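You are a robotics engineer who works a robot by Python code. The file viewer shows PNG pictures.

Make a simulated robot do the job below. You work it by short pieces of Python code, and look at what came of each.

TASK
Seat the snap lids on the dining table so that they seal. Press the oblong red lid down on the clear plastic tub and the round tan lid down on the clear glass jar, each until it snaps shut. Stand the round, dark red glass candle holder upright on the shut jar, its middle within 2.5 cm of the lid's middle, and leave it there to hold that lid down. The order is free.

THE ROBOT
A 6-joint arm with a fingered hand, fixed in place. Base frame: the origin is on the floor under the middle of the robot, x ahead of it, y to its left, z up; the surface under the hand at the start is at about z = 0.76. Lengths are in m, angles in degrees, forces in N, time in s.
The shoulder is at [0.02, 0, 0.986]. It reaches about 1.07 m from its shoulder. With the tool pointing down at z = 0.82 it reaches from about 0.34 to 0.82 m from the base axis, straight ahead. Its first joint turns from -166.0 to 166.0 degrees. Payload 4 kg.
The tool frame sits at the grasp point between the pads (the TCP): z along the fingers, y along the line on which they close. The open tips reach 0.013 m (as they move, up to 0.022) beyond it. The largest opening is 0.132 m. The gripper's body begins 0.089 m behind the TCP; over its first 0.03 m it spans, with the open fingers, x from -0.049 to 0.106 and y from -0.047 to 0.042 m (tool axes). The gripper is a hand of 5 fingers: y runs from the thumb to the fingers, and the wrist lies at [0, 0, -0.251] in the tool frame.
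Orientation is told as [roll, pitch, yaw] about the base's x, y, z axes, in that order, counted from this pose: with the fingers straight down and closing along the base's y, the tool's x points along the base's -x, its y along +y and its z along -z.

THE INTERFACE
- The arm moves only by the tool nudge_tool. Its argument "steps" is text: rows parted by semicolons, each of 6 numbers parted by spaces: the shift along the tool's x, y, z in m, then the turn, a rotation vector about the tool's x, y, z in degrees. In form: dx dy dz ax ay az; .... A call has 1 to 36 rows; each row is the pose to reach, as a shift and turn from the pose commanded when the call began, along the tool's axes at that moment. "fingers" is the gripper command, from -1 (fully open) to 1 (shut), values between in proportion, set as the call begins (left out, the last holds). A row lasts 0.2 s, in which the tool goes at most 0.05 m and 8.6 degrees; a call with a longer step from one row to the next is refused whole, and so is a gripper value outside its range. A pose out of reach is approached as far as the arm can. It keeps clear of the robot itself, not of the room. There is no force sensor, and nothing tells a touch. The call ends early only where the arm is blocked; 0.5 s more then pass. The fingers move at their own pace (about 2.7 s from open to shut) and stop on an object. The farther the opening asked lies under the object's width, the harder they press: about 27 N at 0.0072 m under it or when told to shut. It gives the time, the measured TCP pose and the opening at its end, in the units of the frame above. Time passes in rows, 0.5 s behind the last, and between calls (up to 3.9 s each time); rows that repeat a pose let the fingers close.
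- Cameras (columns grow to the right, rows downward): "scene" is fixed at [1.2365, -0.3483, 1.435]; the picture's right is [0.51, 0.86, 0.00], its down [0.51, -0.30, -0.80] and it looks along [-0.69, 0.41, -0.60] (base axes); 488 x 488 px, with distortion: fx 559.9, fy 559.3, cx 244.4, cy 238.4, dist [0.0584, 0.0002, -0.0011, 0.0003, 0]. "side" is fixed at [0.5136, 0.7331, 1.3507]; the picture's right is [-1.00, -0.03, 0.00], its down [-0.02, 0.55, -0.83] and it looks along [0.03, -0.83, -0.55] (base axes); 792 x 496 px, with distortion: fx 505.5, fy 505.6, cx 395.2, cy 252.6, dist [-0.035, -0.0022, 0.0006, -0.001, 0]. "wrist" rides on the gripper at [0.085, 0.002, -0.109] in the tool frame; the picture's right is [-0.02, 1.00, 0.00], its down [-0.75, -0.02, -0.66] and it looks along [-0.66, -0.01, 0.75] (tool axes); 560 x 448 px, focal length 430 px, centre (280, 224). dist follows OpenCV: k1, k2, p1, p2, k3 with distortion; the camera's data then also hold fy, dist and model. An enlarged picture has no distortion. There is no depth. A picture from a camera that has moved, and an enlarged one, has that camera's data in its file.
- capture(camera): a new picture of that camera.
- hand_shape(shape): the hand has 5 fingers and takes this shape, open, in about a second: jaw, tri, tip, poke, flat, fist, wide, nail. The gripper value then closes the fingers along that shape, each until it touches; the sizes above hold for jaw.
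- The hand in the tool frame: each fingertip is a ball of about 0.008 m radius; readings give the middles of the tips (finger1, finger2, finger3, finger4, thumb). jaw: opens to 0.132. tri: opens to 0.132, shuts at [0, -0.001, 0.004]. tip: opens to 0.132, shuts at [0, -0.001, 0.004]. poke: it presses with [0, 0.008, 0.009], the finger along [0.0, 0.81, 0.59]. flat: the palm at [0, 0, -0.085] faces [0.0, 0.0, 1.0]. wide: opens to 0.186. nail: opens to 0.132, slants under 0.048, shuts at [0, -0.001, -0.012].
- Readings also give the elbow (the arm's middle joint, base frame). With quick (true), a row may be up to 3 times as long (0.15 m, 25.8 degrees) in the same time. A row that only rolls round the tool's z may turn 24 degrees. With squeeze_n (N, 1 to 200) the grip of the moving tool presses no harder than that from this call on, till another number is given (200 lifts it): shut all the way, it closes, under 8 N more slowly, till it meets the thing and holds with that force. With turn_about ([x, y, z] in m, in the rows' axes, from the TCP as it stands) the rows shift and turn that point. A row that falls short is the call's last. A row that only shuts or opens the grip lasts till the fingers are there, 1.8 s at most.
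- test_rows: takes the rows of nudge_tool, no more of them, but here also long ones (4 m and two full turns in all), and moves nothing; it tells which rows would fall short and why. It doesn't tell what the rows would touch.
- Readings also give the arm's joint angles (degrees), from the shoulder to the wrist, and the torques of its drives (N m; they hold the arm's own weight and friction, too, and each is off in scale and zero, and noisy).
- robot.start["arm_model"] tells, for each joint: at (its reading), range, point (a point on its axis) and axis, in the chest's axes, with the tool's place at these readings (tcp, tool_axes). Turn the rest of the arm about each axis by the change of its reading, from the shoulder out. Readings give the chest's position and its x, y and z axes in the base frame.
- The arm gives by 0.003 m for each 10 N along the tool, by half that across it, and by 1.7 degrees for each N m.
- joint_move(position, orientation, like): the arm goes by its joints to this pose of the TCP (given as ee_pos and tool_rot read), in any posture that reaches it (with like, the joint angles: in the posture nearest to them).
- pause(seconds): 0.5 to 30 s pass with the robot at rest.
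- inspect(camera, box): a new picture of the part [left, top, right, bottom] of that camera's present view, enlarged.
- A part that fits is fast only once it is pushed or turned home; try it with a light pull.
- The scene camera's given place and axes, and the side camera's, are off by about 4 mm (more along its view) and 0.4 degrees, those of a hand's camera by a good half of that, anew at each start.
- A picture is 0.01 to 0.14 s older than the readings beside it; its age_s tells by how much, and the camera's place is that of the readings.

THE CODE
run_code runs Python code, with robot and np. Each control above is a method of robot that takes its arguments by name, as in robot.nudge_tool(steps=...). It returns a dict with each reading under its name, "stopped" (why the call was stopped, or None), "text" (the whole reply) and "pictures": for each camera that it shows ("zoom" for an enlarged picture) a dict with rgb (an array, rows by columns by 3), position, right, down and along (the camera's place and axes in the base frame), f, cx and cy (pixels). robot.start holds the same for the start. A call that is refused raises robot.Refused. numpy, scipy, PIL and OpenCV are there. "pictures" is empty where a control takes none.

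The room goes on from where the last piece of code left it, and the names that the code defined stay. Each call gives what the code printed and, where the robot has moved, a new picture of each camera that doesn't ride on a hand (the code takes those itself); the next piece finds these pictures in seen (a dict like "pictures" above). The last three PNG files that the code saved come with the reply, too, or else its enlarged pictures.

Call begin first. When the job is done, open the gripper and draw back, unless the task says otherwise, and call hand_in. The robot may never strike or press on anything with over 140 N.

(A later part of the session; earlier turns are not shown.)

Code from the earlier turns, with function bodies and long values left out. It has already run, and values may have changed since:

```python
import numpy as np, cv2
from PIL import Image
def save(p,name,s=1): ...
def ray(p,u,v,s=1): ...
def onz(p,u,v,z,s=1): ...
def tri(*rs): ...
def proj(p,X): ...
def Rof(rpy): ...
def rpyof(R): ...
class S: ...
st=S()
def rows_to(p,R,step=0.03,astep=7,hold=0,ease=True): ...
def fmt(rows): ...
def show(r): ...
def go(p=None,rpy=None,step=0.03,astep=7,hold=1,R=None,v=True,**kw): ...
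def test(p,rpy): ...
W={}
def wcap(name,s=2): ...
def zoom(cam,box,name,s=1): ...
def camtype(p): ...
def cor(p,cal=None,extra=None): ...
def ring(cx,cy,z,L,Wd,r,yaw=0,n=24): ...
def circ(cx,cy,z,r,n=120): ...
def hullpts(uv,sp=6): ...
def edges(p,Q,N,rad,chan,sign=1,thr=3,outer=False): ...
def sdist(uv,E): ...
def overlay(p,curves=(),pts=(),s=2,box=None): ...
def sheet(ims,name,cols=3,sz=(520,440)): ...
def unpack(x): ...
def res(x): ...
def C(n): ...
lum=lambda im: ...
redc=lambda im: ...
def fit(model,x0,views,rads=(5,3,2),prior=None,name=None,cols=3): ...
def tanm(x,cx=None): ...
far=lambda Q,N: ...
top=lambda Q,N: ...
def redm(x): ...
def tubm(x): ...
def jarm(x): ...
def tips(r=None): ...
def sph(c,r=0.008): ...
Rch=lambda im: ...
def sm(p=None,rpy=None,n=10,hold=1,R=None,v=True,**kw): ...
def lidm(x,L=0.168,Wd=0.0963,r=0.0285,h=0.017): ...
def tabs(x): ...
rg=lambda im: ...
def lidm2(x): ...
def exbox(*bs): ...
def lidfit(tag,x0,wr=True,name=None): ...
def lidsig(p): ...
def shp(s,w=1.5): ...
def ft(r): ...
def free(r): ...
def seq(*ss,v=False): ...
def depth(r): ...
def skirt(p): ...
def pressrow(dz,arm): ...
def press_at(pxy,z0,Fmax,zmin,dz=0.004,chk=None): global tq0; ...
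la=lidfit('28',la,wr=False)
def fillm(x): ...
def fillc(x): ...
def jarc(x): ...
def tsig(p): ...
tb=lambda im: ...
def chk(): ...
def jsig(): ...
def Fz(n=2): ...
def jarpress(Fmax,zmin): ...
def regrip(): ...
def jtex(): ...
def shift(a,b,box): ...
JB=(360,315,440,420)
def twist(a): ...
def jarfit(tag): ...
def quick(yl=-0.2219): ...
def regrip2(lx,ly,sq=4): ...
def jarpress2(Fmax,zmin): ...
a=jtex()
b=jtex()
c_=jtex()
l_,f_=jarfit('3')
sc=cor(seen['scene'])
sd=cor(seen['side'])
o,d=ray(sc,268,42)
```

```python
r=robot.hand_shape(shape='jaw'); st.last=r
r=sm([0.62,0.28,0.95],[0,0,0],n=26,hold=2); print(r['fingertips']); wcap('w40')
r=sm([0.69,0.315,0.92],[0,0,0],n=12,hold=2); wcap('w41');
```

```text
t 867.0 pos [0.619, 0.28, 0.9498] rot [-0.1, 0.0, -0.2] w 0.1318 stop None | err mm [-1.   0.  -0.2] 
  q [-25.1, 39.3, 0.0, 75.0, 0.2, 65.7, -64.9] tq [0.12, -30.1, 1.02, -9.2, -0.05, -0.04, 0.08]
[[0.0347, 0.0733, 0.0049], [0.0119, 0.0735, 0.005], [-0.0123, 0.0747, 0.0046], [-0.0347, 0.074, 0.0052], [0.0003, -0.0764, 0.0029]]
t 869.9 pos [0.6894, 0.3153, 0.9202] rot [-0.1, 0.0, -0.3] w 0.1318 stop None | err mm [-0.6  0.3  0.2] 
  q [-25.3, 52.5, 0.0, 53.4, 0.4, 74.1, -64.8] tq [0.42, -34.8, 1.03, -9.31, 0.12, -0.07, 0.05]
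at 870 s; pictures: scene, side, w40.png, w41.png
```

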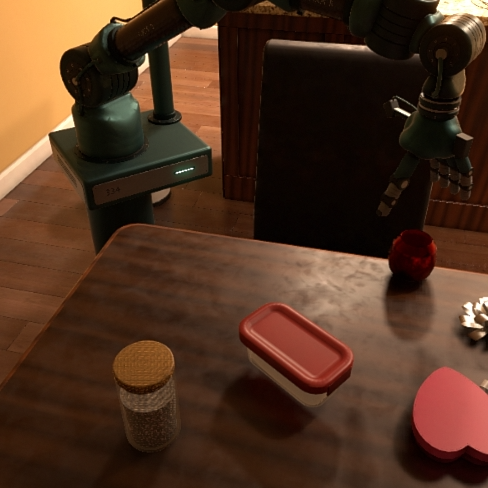

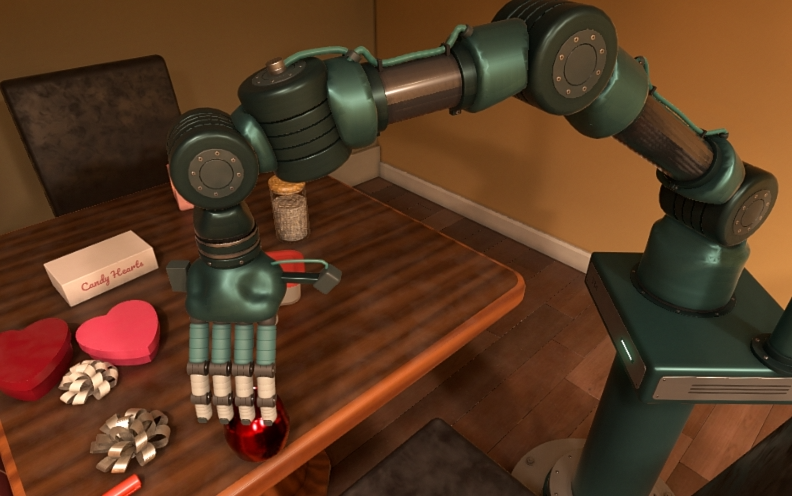

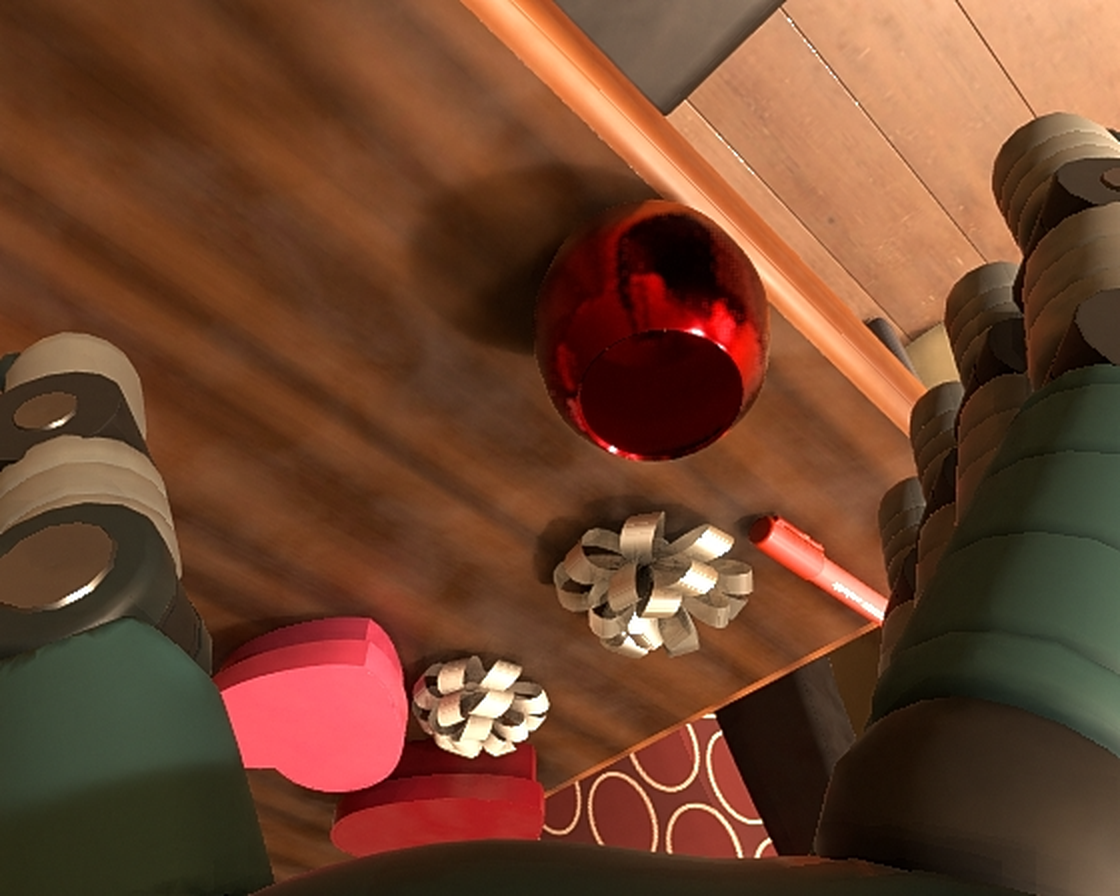

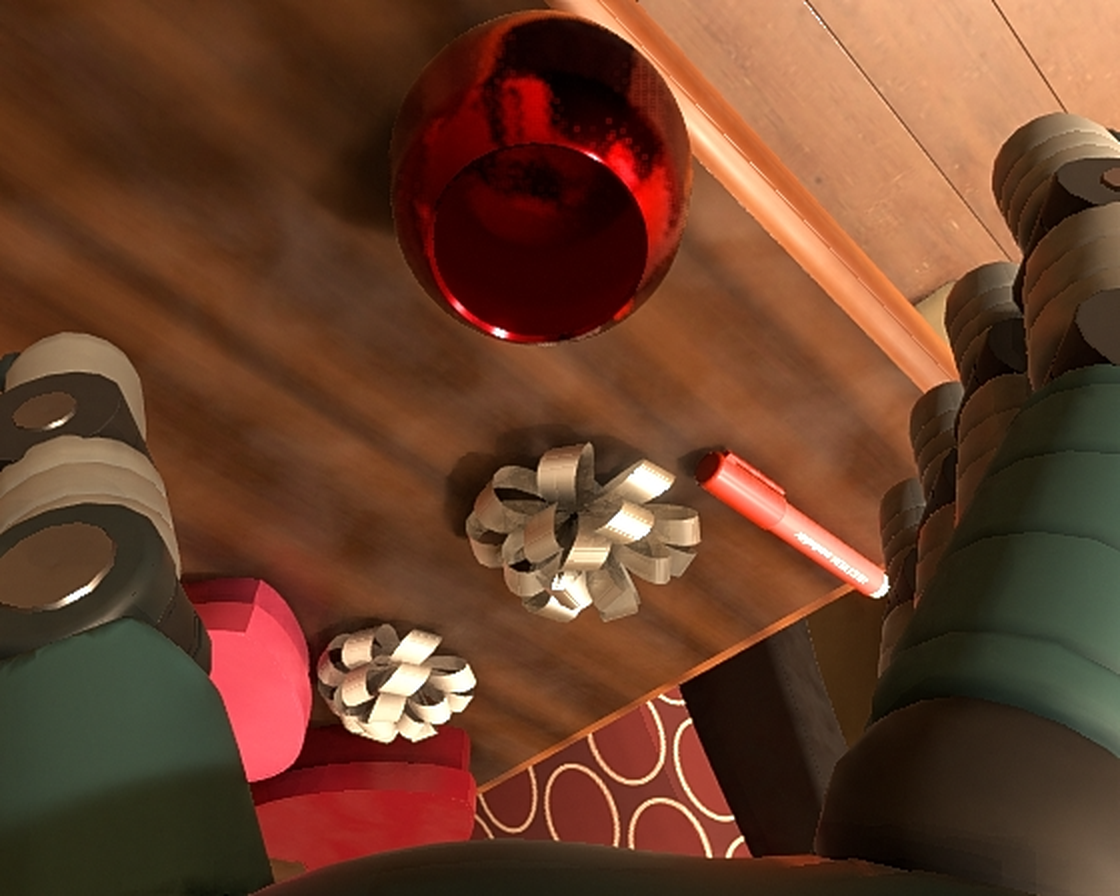

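```python
def candm(x):
    cx,cy,zt,r0,r1,r2,r3,r4=x; h=zt-0.76
    return np.vstack([circ(cx,cy,0.76+h*t,r) for t,r in zip((0,.25,.5,.75,1),(r0,r1,r2,r3,r4))])
gch=lambda im:-np.sqrt(im[...,1])*12
cd=fit(candm,[0.7051,0.3149,0.8405,0.03,0.043,0.046,0.042,0.03],{'w40':(gch,1,None),'w41':(gch,1,None),'z8':(gch,1,None),'z7':(gch,1,lambda Q,N:(N[:,0]>0.3)|((N[:,1]>0)&(N[:,0]<-0.7)))},rads=(6,4,2),name='o1.png',cols=4,prior=[1,1,1,.005,.005,.005,.005,.005])
```

```text
fit [0.7055 0.3141 0.8413 0.0272 0.039  0.0413 0.0382 0.0259] {'w40': (70, 0.63), 'w41': (88, 0.64), 'z8': (206, 1.18), 'z7': (93, 2.5)}
at 870 s; pictures: none, as the robot has not moved
```

View /workdir/runs/start0/o1.png

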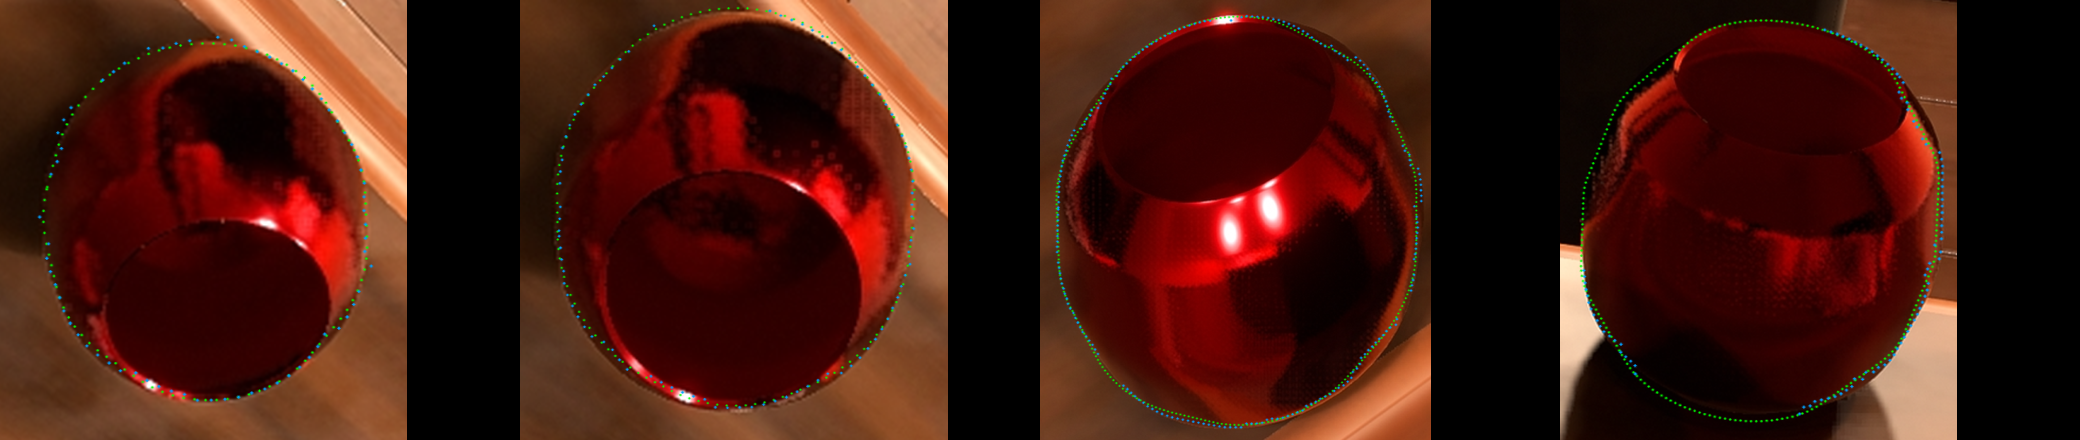

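```python
pc=np.array([0.7055,0.3141+0.003,0.797])
r=sm(pc+[0,0,0.075],n=8,hold=1,fingers=-0.8)
r=sm(pc,n=14,hold=2); tqa=np.mean([robot.pause(seconds=0.5)['joint torques'] for i in range(3)],0)
wcap('w42')
r=sm(n=1,hold=16,fingers=1,squeeze_n=7); print(r['fingertips'])
r=sm(n=1,hold=4,fingers=1,squeeze_n=12); print(r['fingertips'])
wcap('w43')
r=sm(pc+[0,0,0.008],n=6,hold=3); print(r['fingertips'])
tqb=np.mean([robot.pause(seconds=0.7)['joint torques'] for i in range(3)],0); print('weight N',(tqa[1]-tqb[1])/0.755)
wcap('w44'); zoom('scene',[355,190,475,310],'zc',1.8)
sheet([W[n]['rgb'] for n in('w42','w43','w44')],'o1.png',sz=(560,448))
```

```text
t 871.9 pos [0.7064, 0.3171, 0.8724] rot [-0.1, 0.0, -0.3] w 0.1176 stop None | err mm [0.9 0.  0.4] 
  q [-24.9, 57.2, 0.0, 51.2, 0.3, 71.6, -65.1] tq [0.36, -35.96, 0.98, -10.26, 0.1, 0.0, 0.0]
t 875.1 pos [0.7047, 0.3167, 0.7972] rot [-0.1, 0.0, -0.3] w 0.1176 stop None | err mm [-0.8 -0.4  0.2] 
  q [-24.9, 61.0, 0.0, 55.4, 0.2, 63.6, -65.1] tq [-0.1, -36.78, 0.91, -8.91, 0.03, -0.05, 0.05]
t 882.2 pos [0.7048, 0.3167, 0.7973] rot [0.0, -0.1, -0.3] w 0.0662 stop None | err mm [-0.7 -0.4  0.3] 
  q [-24.8, 61.0, 0.0, 55.4, 0.1, 63.6, -65.0] tq [-0.51, -36.06, 1.11, -9.77, 0.03, -0.02, 0.06]
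[[0.0348, 0.0294, 0.0046], [0.0122, 0.0432, 0.0049], [-0.0121, 0.0426, 0.0044], [-0.0346, 0.0289, 0.0065], [-0.0003, -0.0499, 0.0038]]
t 883.3 pos [0.7047, 0.3166, 0.7971] rot [-0.1, 0.0, -0.2] w 0.0654 stop None | err mm [-0.8 -0.5  0.1] 
  q [-24.8, 61.0, 0.0, 55.4, 0.1, 63.6, -65.1] tq [0.1, -36.57, 0.65, -9.84, 0.03, -0.13, 0.07]
[[0.0348, 0.0294, 0.0046], [0.0119, 0.0432, 0.0064], [-0.0121, 0.0426, 0.0044], [-0.0354, 0.0282, 0.0047], [-0.0008, -0.0484, 0.003]]
t 885.2 pos [0.7056, 0.3171, 0.8055] rot [-0.1, -0.1, -0.3] w 0.0654 stop None | err mm [0.1 0.  0.5] 
  q [-24.9, 60.5, 0.0, 55.1, 0.2, 64.4, -65.1] tq [0.03, -36.94, 0.37, -9.9, 0.03, -0.02, -0.01]
[[0.0348, 0.0294, 0.0046], [0.0119, 0.0432, 0.0064], [-0.0121, 0.0426, 0.0044], [-0.0354, 0.0282, 0.0047], [-0.0008, -0.0484, 0.003]]
weight N 1.479028697571754
at 887 s; pictures: scene, side, w44.png, zc.png, o1.png
```

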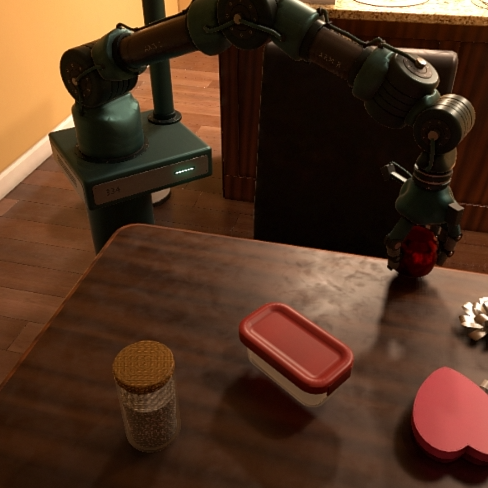

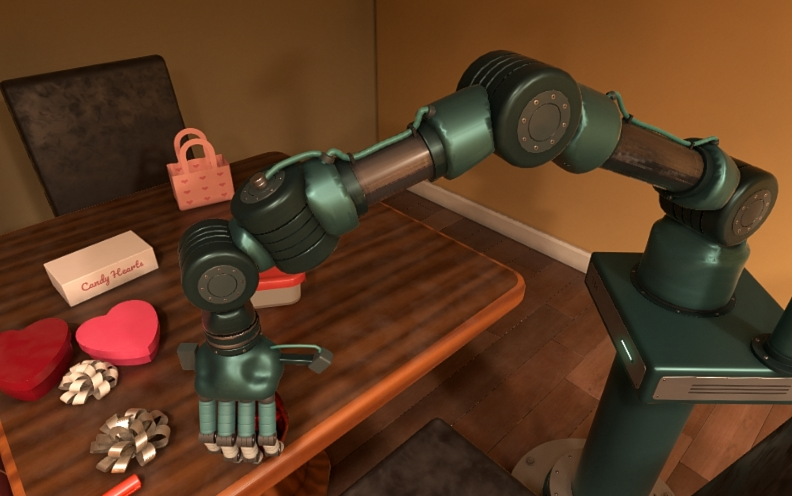

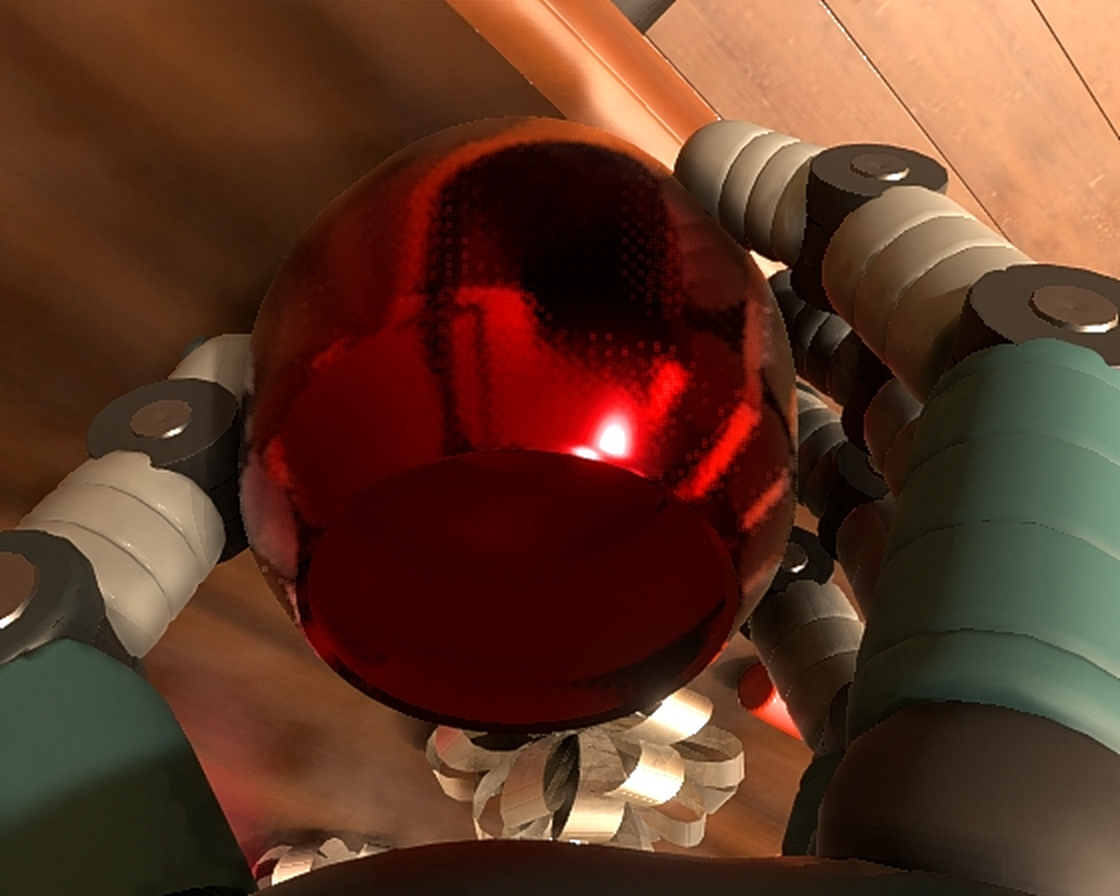

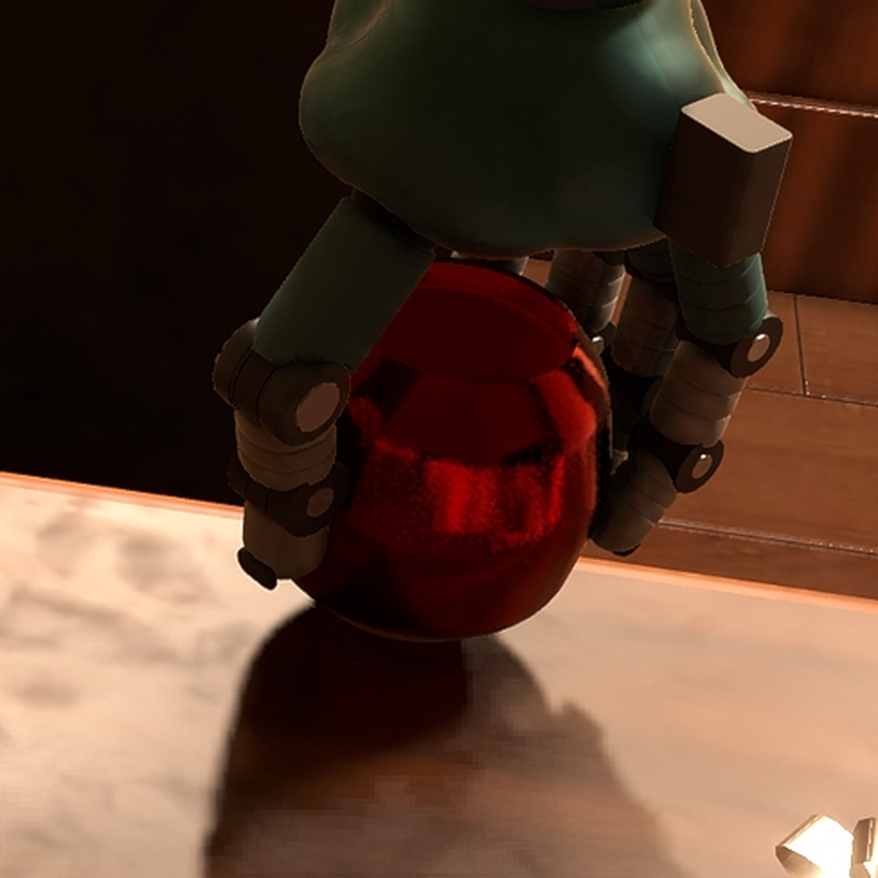

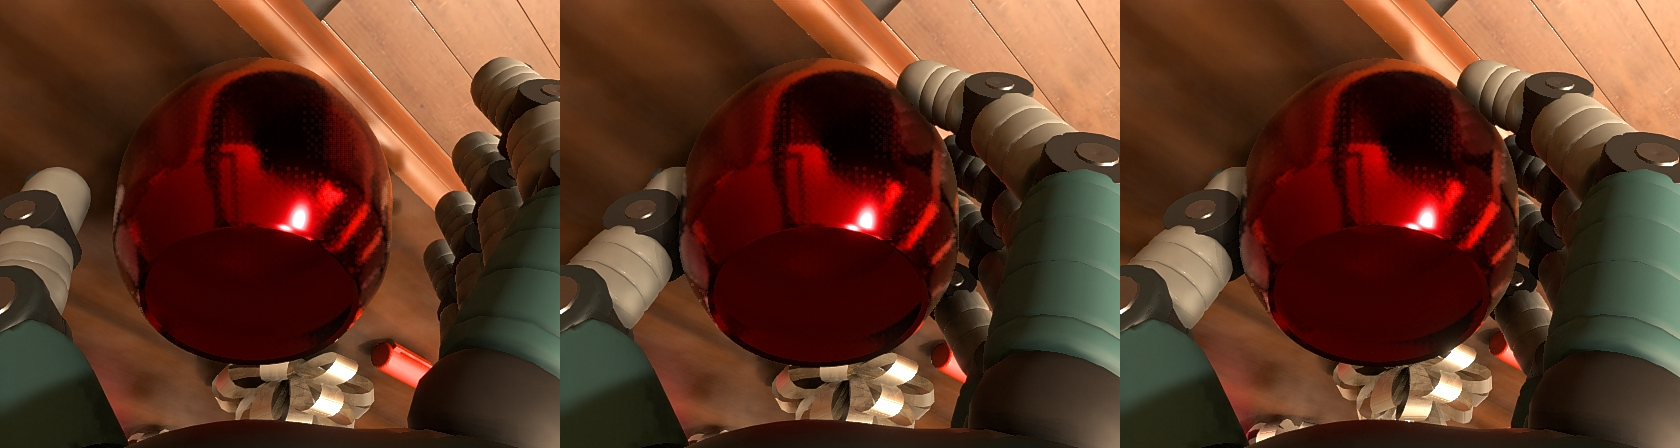

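```python
def ok(r): assert 0.062<r['width']<0.069, r['width']
ok(sm([0.7055,0.3171,0.82],n=5,hold=0))
ok(sm([0.60,0.09,0.82],n=24,hold=0))
ok(sm([0.60,-0.2205,0.83],n=28,hold=0))
ok(sm([0.61,-0.2205,0.947],n=16,hold=0)); wcap('w45')
ok(sm([0.7684,-0.2205,0.947],n=20,hold=1))
ok(sm([0.7684,-0.2205,0.941],n=4,hold=3))
wcap('w46'); zoom('side',[215,120,365,250],'za46',1.4); zoom('scene',[70,270,220,460],'zc46',1.8);
```

```text
t 888.7 pos [0.7057, 0.3174, 0.82] rot [-0.1, -0.1, -0.3] w 0.0657 stop None | err mm [0.2 0.3 0. ] 
  q [-24.9, 59.6, 0.0, 54.6, 0.2, 65.8, -65.1] tq [-0.01, -36.7, 0.56, -10.13, -0.01, 0.07, 0.06]
t 893.8 pos [0.5999, 0.0898, 0.8198] rot [-0.1, -0.1, -0.3] w 0.0659 stop None | err mm [-0.1 -0.2 -0.2] 
  q [-8.9, 39.3, 0.0, 99.1, 0.1, 41.4, -80.9] tq [0.11, -28.31, 0.95, -7.3, 0.13, 0.01, -0.04]
t 899.7 pos [0.5998, -0.2205, 0.8294] rot [-0.1, -0.1, -0.3] w 0.0659 stop None | err mm [-0.2  0.  -0.6] 
  q [20.8, 41.8, 0.0, 91.7, 0.1, 46.4, -110.6] tq [0.09, -30.87, 1.07, -8.94, 0.13, 0.11, 0.06]
t 903.2 pos [0.609, -0.2206, 0.9476] rot [-0.1, -0.1, -0.3] w 0.0659 stop None | err mm [-1.  -0.1  0.6] 
  q [20.5, 35.3, 0.0, 83.2, 0.1, 61.4, -110.3] tq [0.05, -28.39, 0.95, -9.83, 0.08, 0.01, 0.14]
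t 907.5 pos [0.7694, -0.2201, 0.9462] rot [0.0, -0.1, -0.3] w 0.0658 stop None | err mm [ 1.   0.4 -0.8] 
  q [16.3, 62.9, 0.0, 26.9, 1.4, 90.1, -107.4] tq [0.44, -38.6, 0.7, -10.05, 0.06, -0.04, -0.05]
t 908.9 pos [0.7673, -0.2203, 0.9408] rot [-0.1, -0.1, -0.3] w 0.0658 stop None | err mm [-1.1  0.2 -0.2] 
  q [16.2, 62.2, 0.0, 29.3, 1.7, 88.4, -107.6] tq [0.29, -37.93, 1.09, -10.64, 0.09, 0.07, 0.17]
at 909 s; pictures: scene, side, w46.png, za46.png, zc46.png
```

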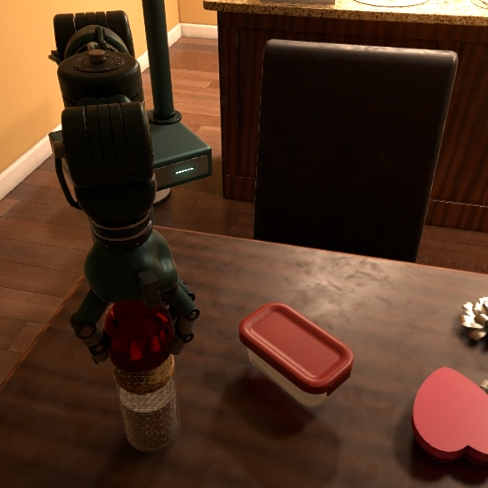

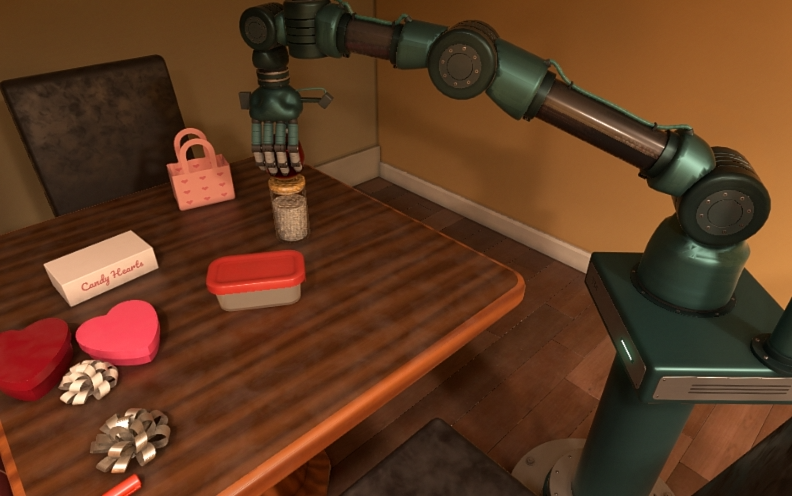

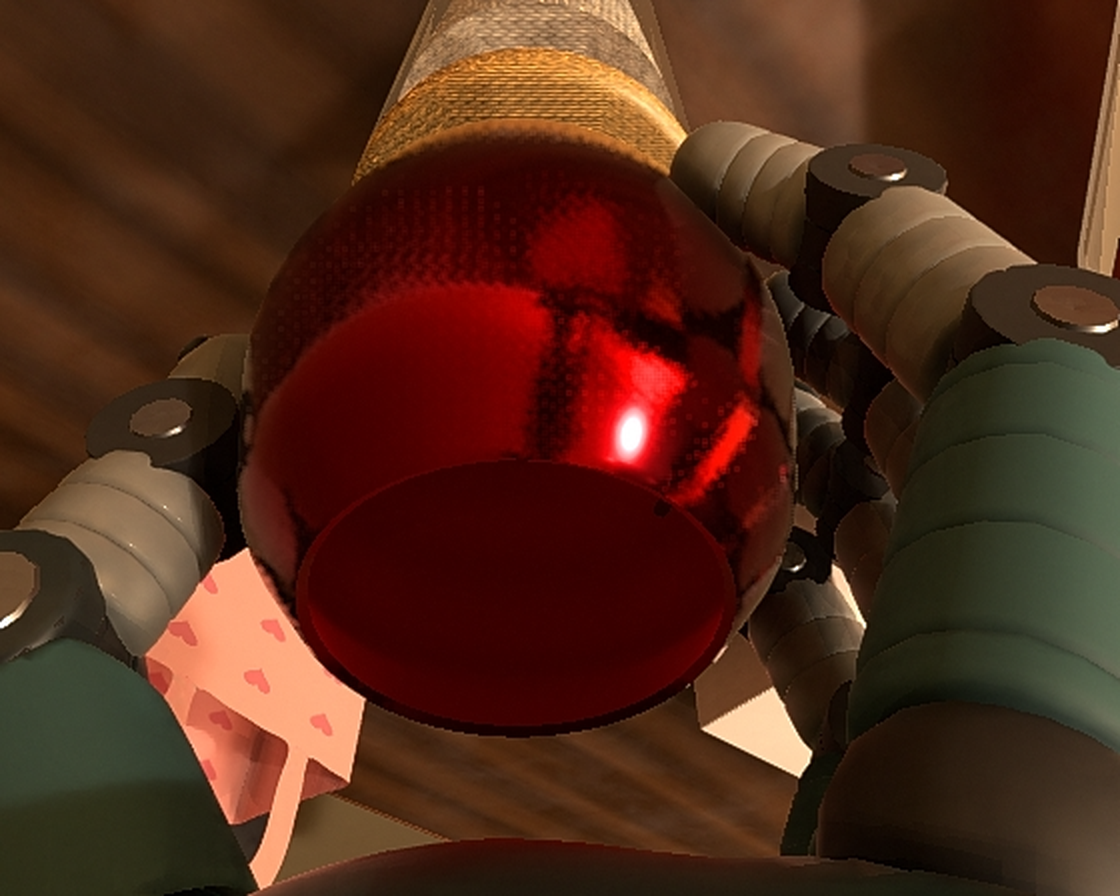

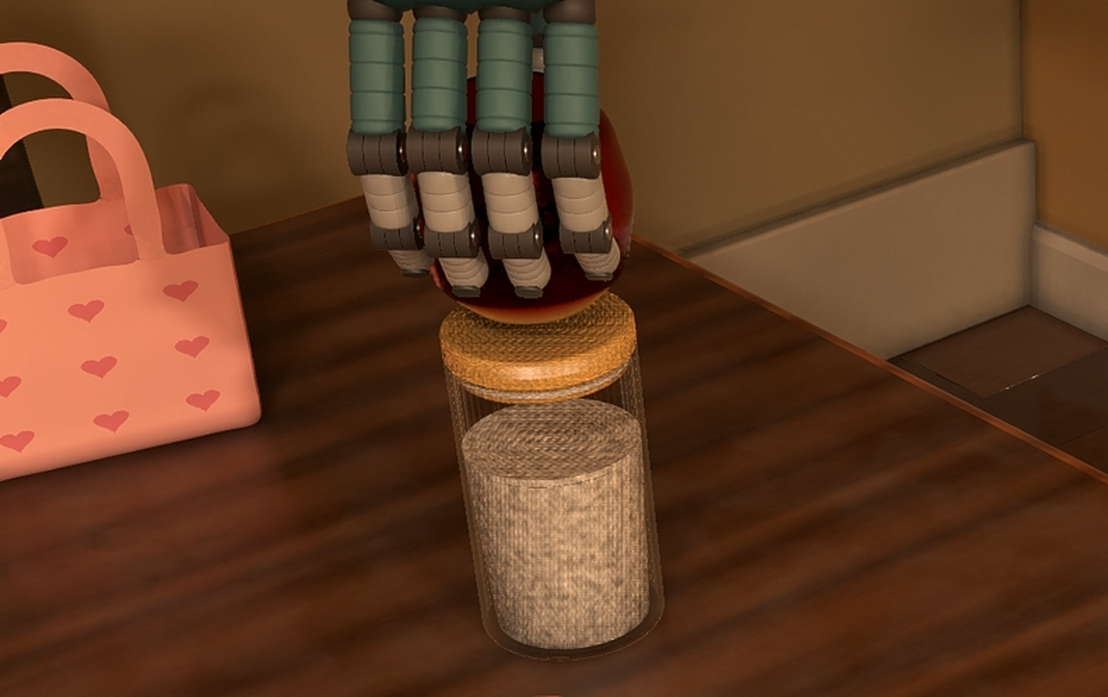

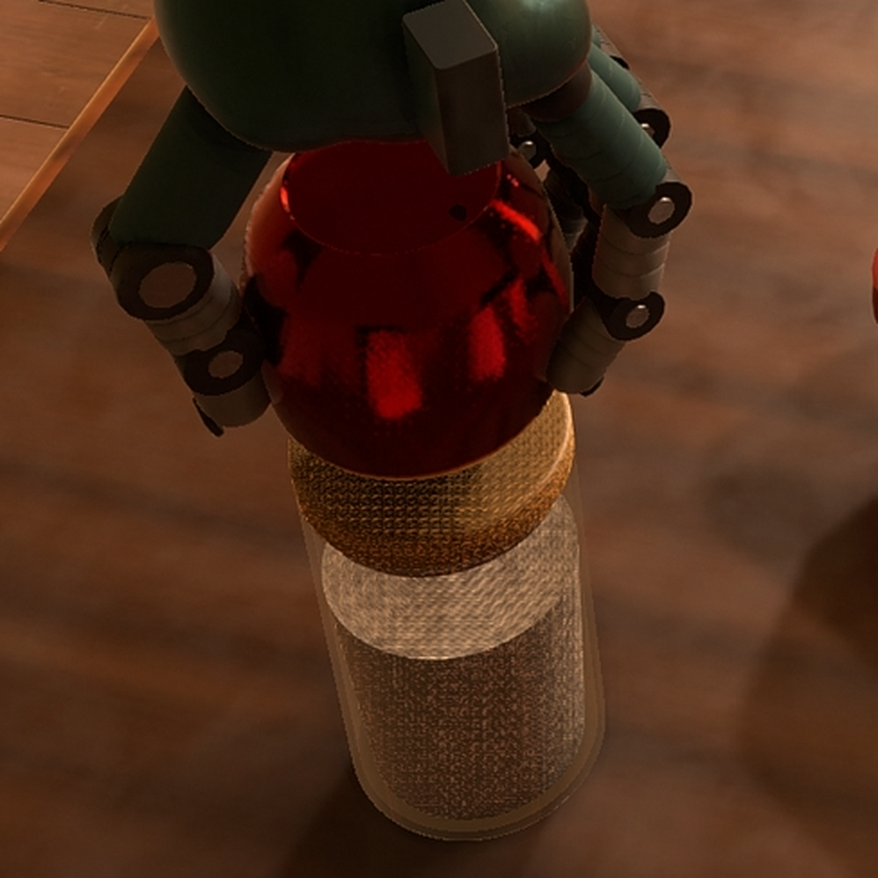

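```python
t0=np.mean([robot.pause(seconds=0.5)['joint torques'][1] for i in range(3)]); print(t0)
r=sm([0.7684,-0.2205,0.9355],n=4,hold=1,v=False)
for i in range(7):
    r=sm(st.p+[0,0,-0.0012],n=2,hold=2,v=False); F=(np.mean([r['joint torques'][1],robot.pause(seconds=0.5)['joint torques'][1]])-t0)/0.78
    print('cmd %.4f'%st.p[2],r['ee_pos'],'F %.1f'%F,r['width'])
    if F>2.8: break
wcap('w47'); zoom('side',[215,120,365,250],'za47',1.4); zoom('scene',[70,270,220,460],'zc47',1.8);
```

```text
-38.22666666666667
cmd 0.9343 [0.7675, -0.2198, 0.9341] F -0.2 0.0658
cmd 0.9331 [0.7689, -0.2199, 0.9323] F -0.0 0.0658
cmd 0.9319 [0.7688, -0.2212, 0.9317] F -0.1 0.0658
cmd 0.9307 [0.7688, -0.2212, 0.9316] F 1.3 0.0658
cmd 0.9295 [0.7688, -0.2213, 0.9313] F 3.8 0.0658
at 919 s; pictures: scene, side, w47.png, za47.png, zc47.png
```

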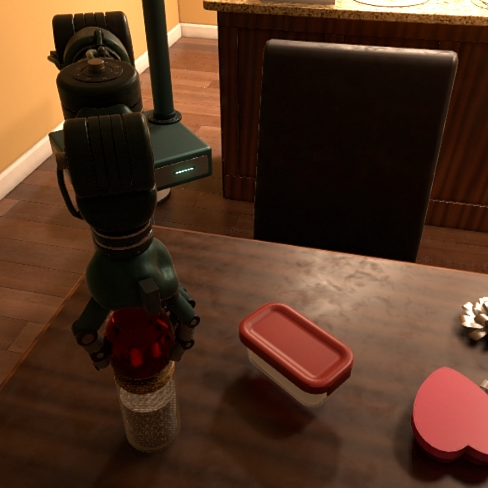

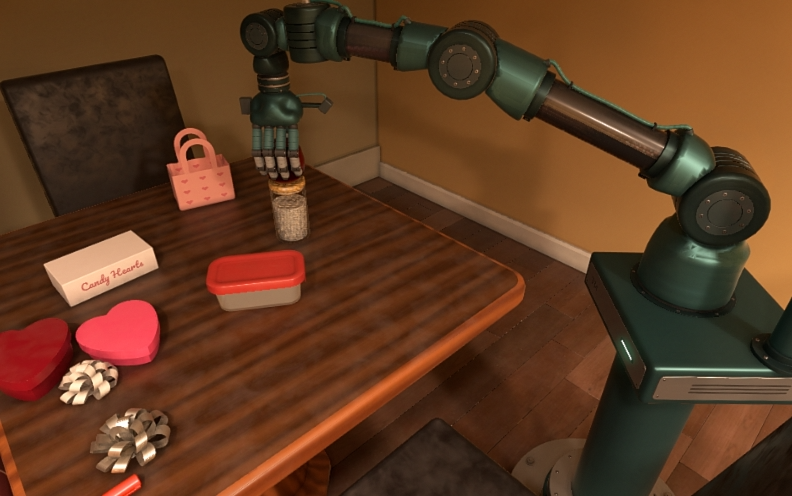

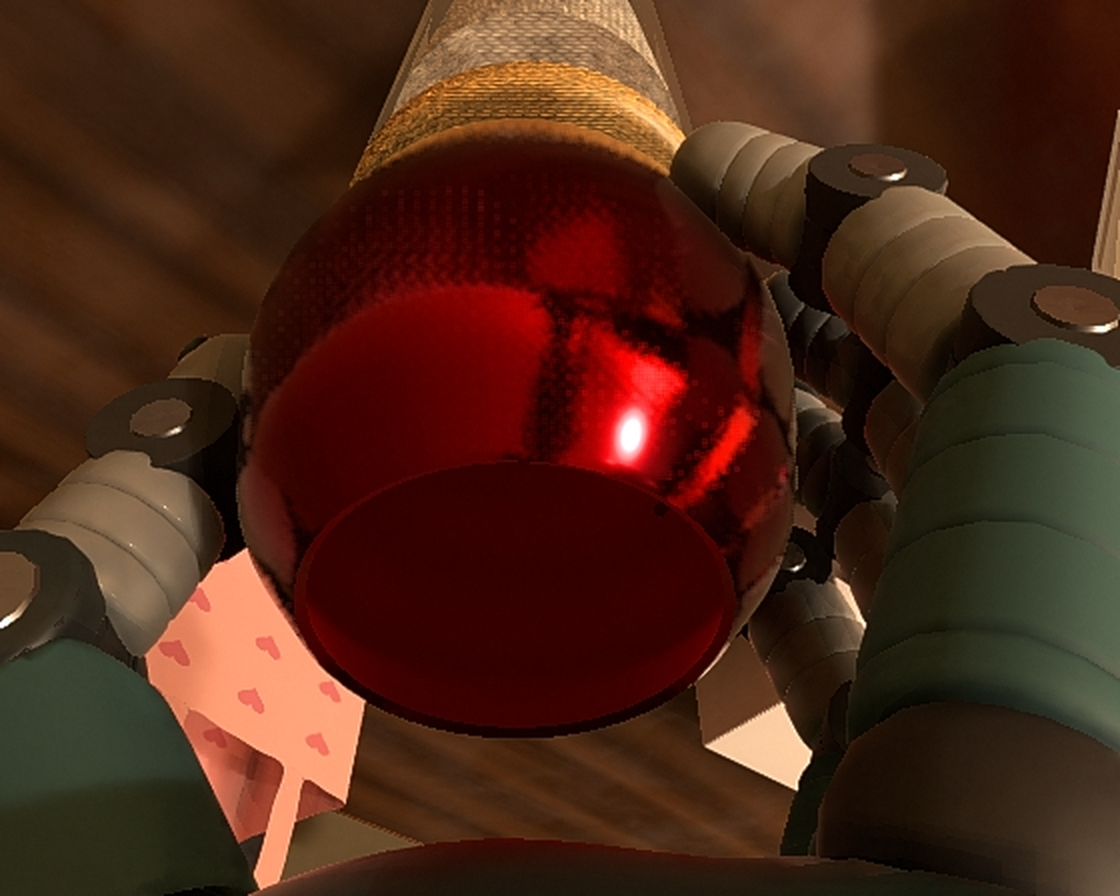

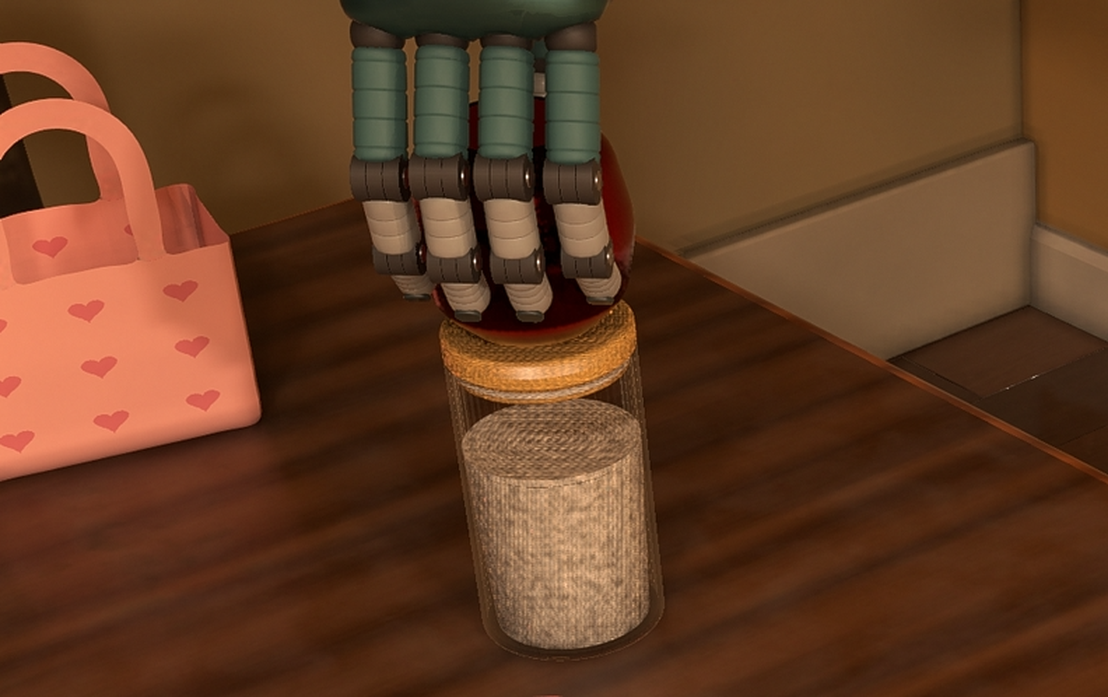

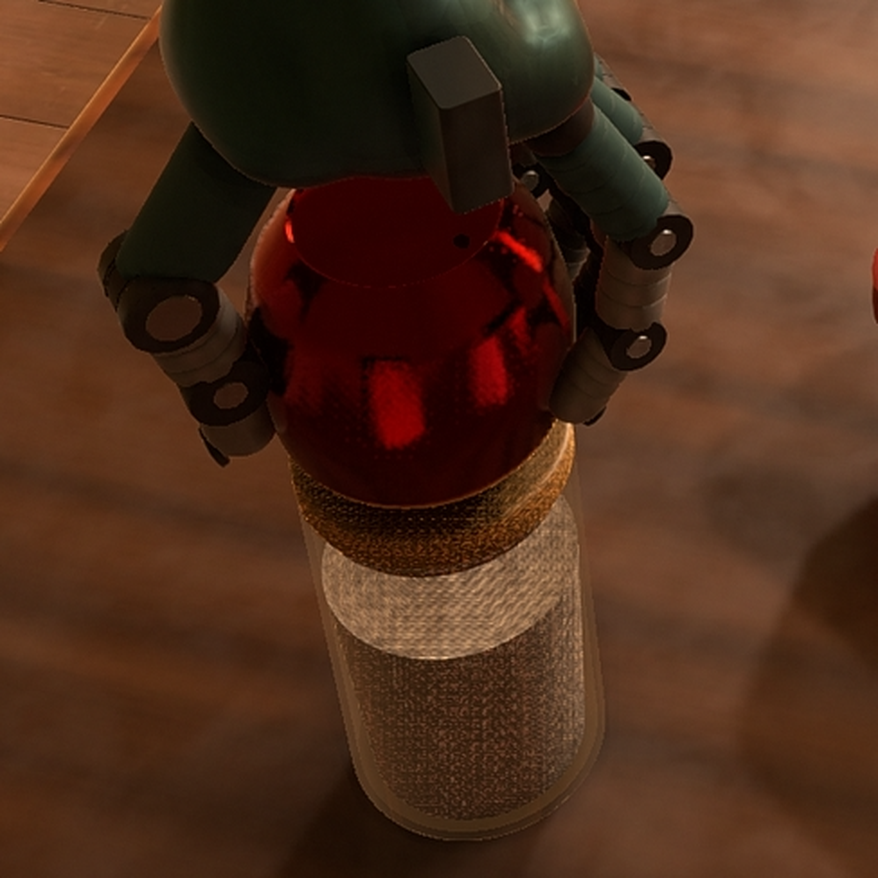

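```python
sm(st.p+[0,0,0.0008],n=2,hold=3,squeeze_n=4,v=False)
r=sm(n=1,hold=10,fingers=-1); print(r['fingertips'])
r=robot.pause(seconds=1); st.last=r
wcap('w48'); zoom('scene',[70,270,220,460],'zc48',1.8)
test([0.72,-0.2205,0.97],[0,0,0]); test([0.60,-0.2205,1.02],[0,0,0])
```

```text
t 923.6 pos [0.7678, -0.2207, 0.9302] rot [-0.1, -0.1, -0.3] w 0.1319 stop None | err mm [-0.6 -0.2 -0.1] 
  q [16.3, 62.0, 0.0, 31.6, 1.1, 86.4, -107.1] tq [-0.1, -36.79, 0.74, -9.95, 0.08, 0.04, 0.04]
[[0.0341, 0.0737, 0.0054], [0.0111, 0.0739, 0.0052], [-0.0123, 0.0736, 0.0046], [-0.0352, 0.0742, 0.005], [0.0002, -0.0772, 0.0032]]
[0.72, -0.2205, 0.97] [0, 0, 0] every row is in reach
fingertips at the last pose, as now bent (base frame): [[0.685, -0.146, 0.965], [0.708, -0.146, 0.965], [0.732, -0.146, 0.965], [0.755, -0.146, 0.965], [0.72, -0.297, 0.967]]
[0.6, -0.2205, 1.02] [0, 0, 0] every row is in reach
fingertips at the last pose, as now bent (base frame): [[0.565, -0.146, 1.015], [0.588, -0.146, 1.015], [0.612, -0.146, 1.015], [0.635, -0.146, 1.015], [0.6, -0.297, 1.017]]
at 925 s; pictures: scene, side, w48.png, zc48.png
```

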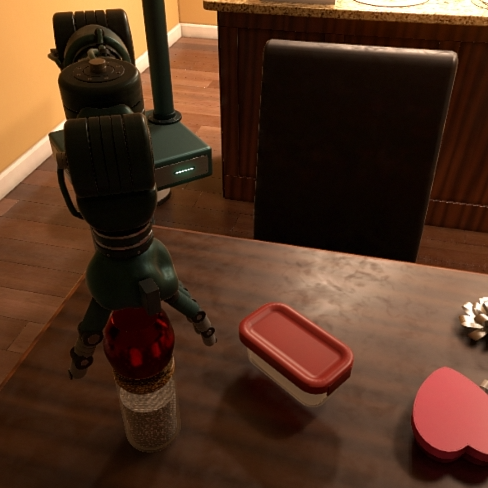

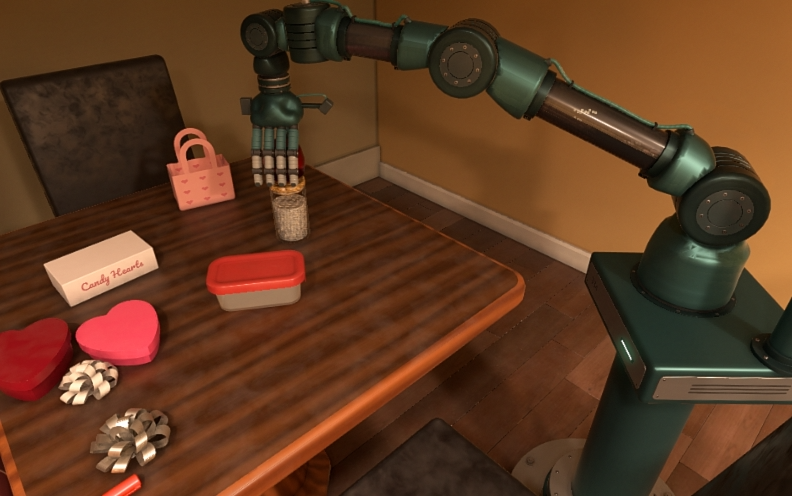

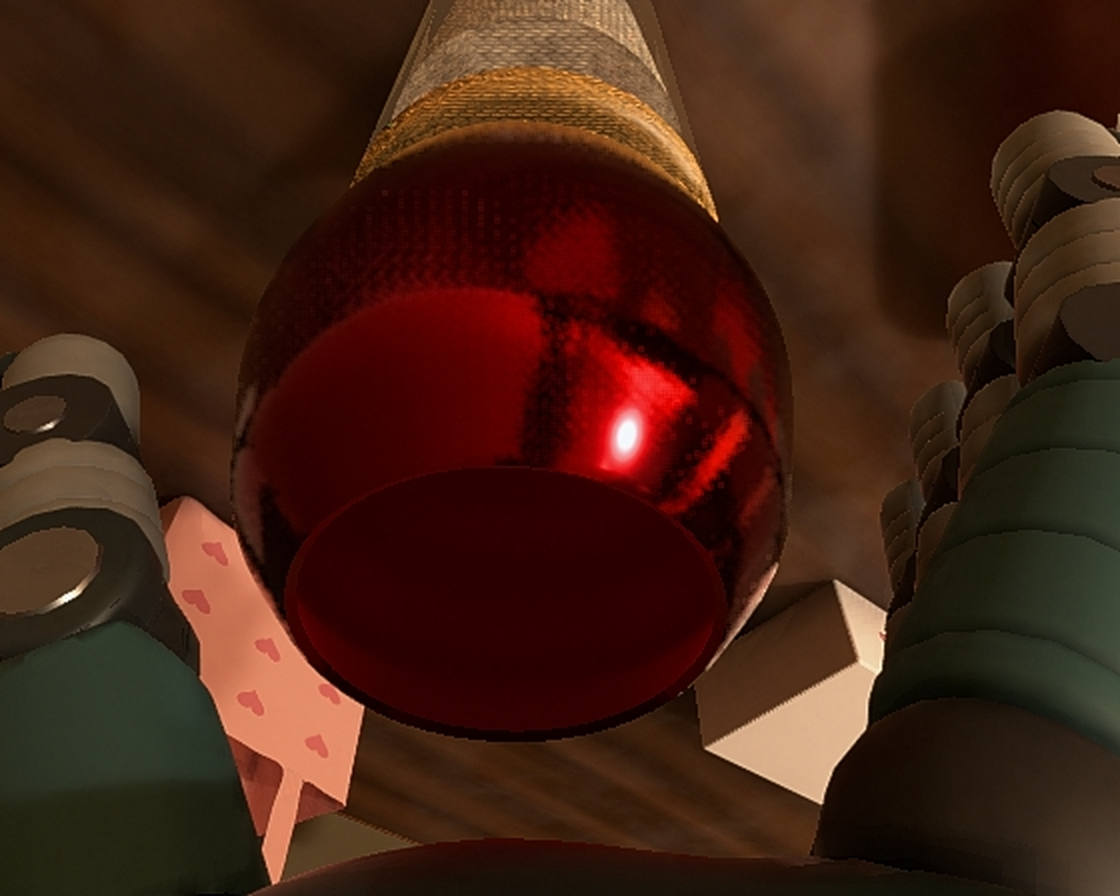

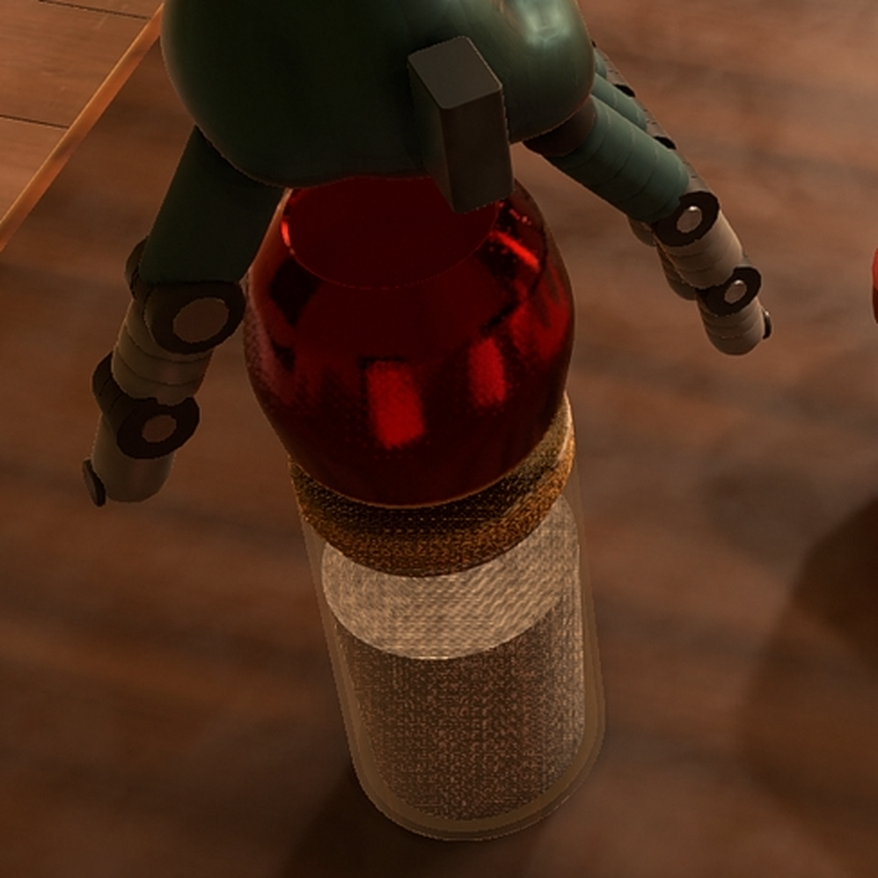

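```python
sm([0.755,-0.2205,0.962],n=8,hold=0)
sm([0.62,-0.2205,1.02],n=14,hold=0)
sm([0.52,-0.146,1.09],n=12,hold=1)
r=robot.pause(seconds=5); st.last=r
zoom('side',[215,120,365,250],'fa',1.4); zoom('scene',[70,270,220,460],'fc',1.8)
def cand2(x):
    P=candm([x[0],x[1],*cd[2:]]); P[:,2]+=x[2]-0.76; return P
cf=fit(cand2,[0.7684,-0.2215,0.895],{'fa':(gch,1,None),'fc':(gch,1,None)},rads=(4,3,2))
print('holder - lid (mm)',np.round((cf[:2]-l_[:2])*1000,1),'base z',round(cf[2],4))
lf=lidfit('50',la,wr=False)
ims=[overlay(W[n],[proj(C(n),cand2(cf)),proj(C(n),tanm(l_))],s=2,box=b) for n,b in(('fa',[250,40,520,490]),('fc',[100,60,400,480]))]+[W['za50']['rgb']]
sheet(ims,'o1.png',sz=(560,760))
a=robot.start['pictures']['side']['rgb']; b=robot.capture(camera='side')['pictures']['side']['rgb']
Image.fromarray(np.vstack([a,np.clip(np.abs(a.astype(int)-b.astype(int))*3,0,255).astype(np.uint8)])).save('o2.png')
```

```text
t 926.5 pos [0.7554, -0.2205, 0.9622] rot [-0.1, -0.1, -0.3] w 0.1319 stop None | err mm [0.4 0.  0.2] 
  q [16.6, 58.4, 0.0, 34.4, 0.9, 87.2, -107.2] tq [0.87, -36.77, 0.48, -9.94, 0.15, 0.11, -0.01]
t 929.6 pos [0.6196, -0.2214, 1.0207] rot [-0.1, -0.1, -0.2] w 0.1319 stop None | err mm [-0.4 -0.9  0.7] 
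  q [20.2, 33.7, 0.0, 74.0, 0.1, 72.1, -110.1] tq [0.45, -27.56, 1.23, -9.33, 0.0, 0.05, 0.03]
t 932.4 pos [0.5192, -0.1466, 1.0888] rot [-0.1, -0.1, -0.3] w 0.1319 stop None | err mm [-0.8 -0.6 -1.2] 
  q [16.2, 16.4, 0.0, 91.1, 0.2, 72.3, -106.2] tq [0.65, -19.33, 1.12, -10.04, -0.04, 0.12, 0.1]
fit [ 0.7678 -0.2212  0.8957] {'fa': (108, 1.17), 'fc': (122, 1.35)}
holder - lid (mm) [-0.6  0.3] base z 0.8957
fit [ 0.7847 -0.0004  0.8274  0.0342  0.0586 12.7539  0.1702  0.0983  0.03
  0.0165] {'za50': (237, 0.26), 'zc50': (211, 0.25)}
at 937 s; pictures: scene, side, zc50.png, o1.png, o2.png
```

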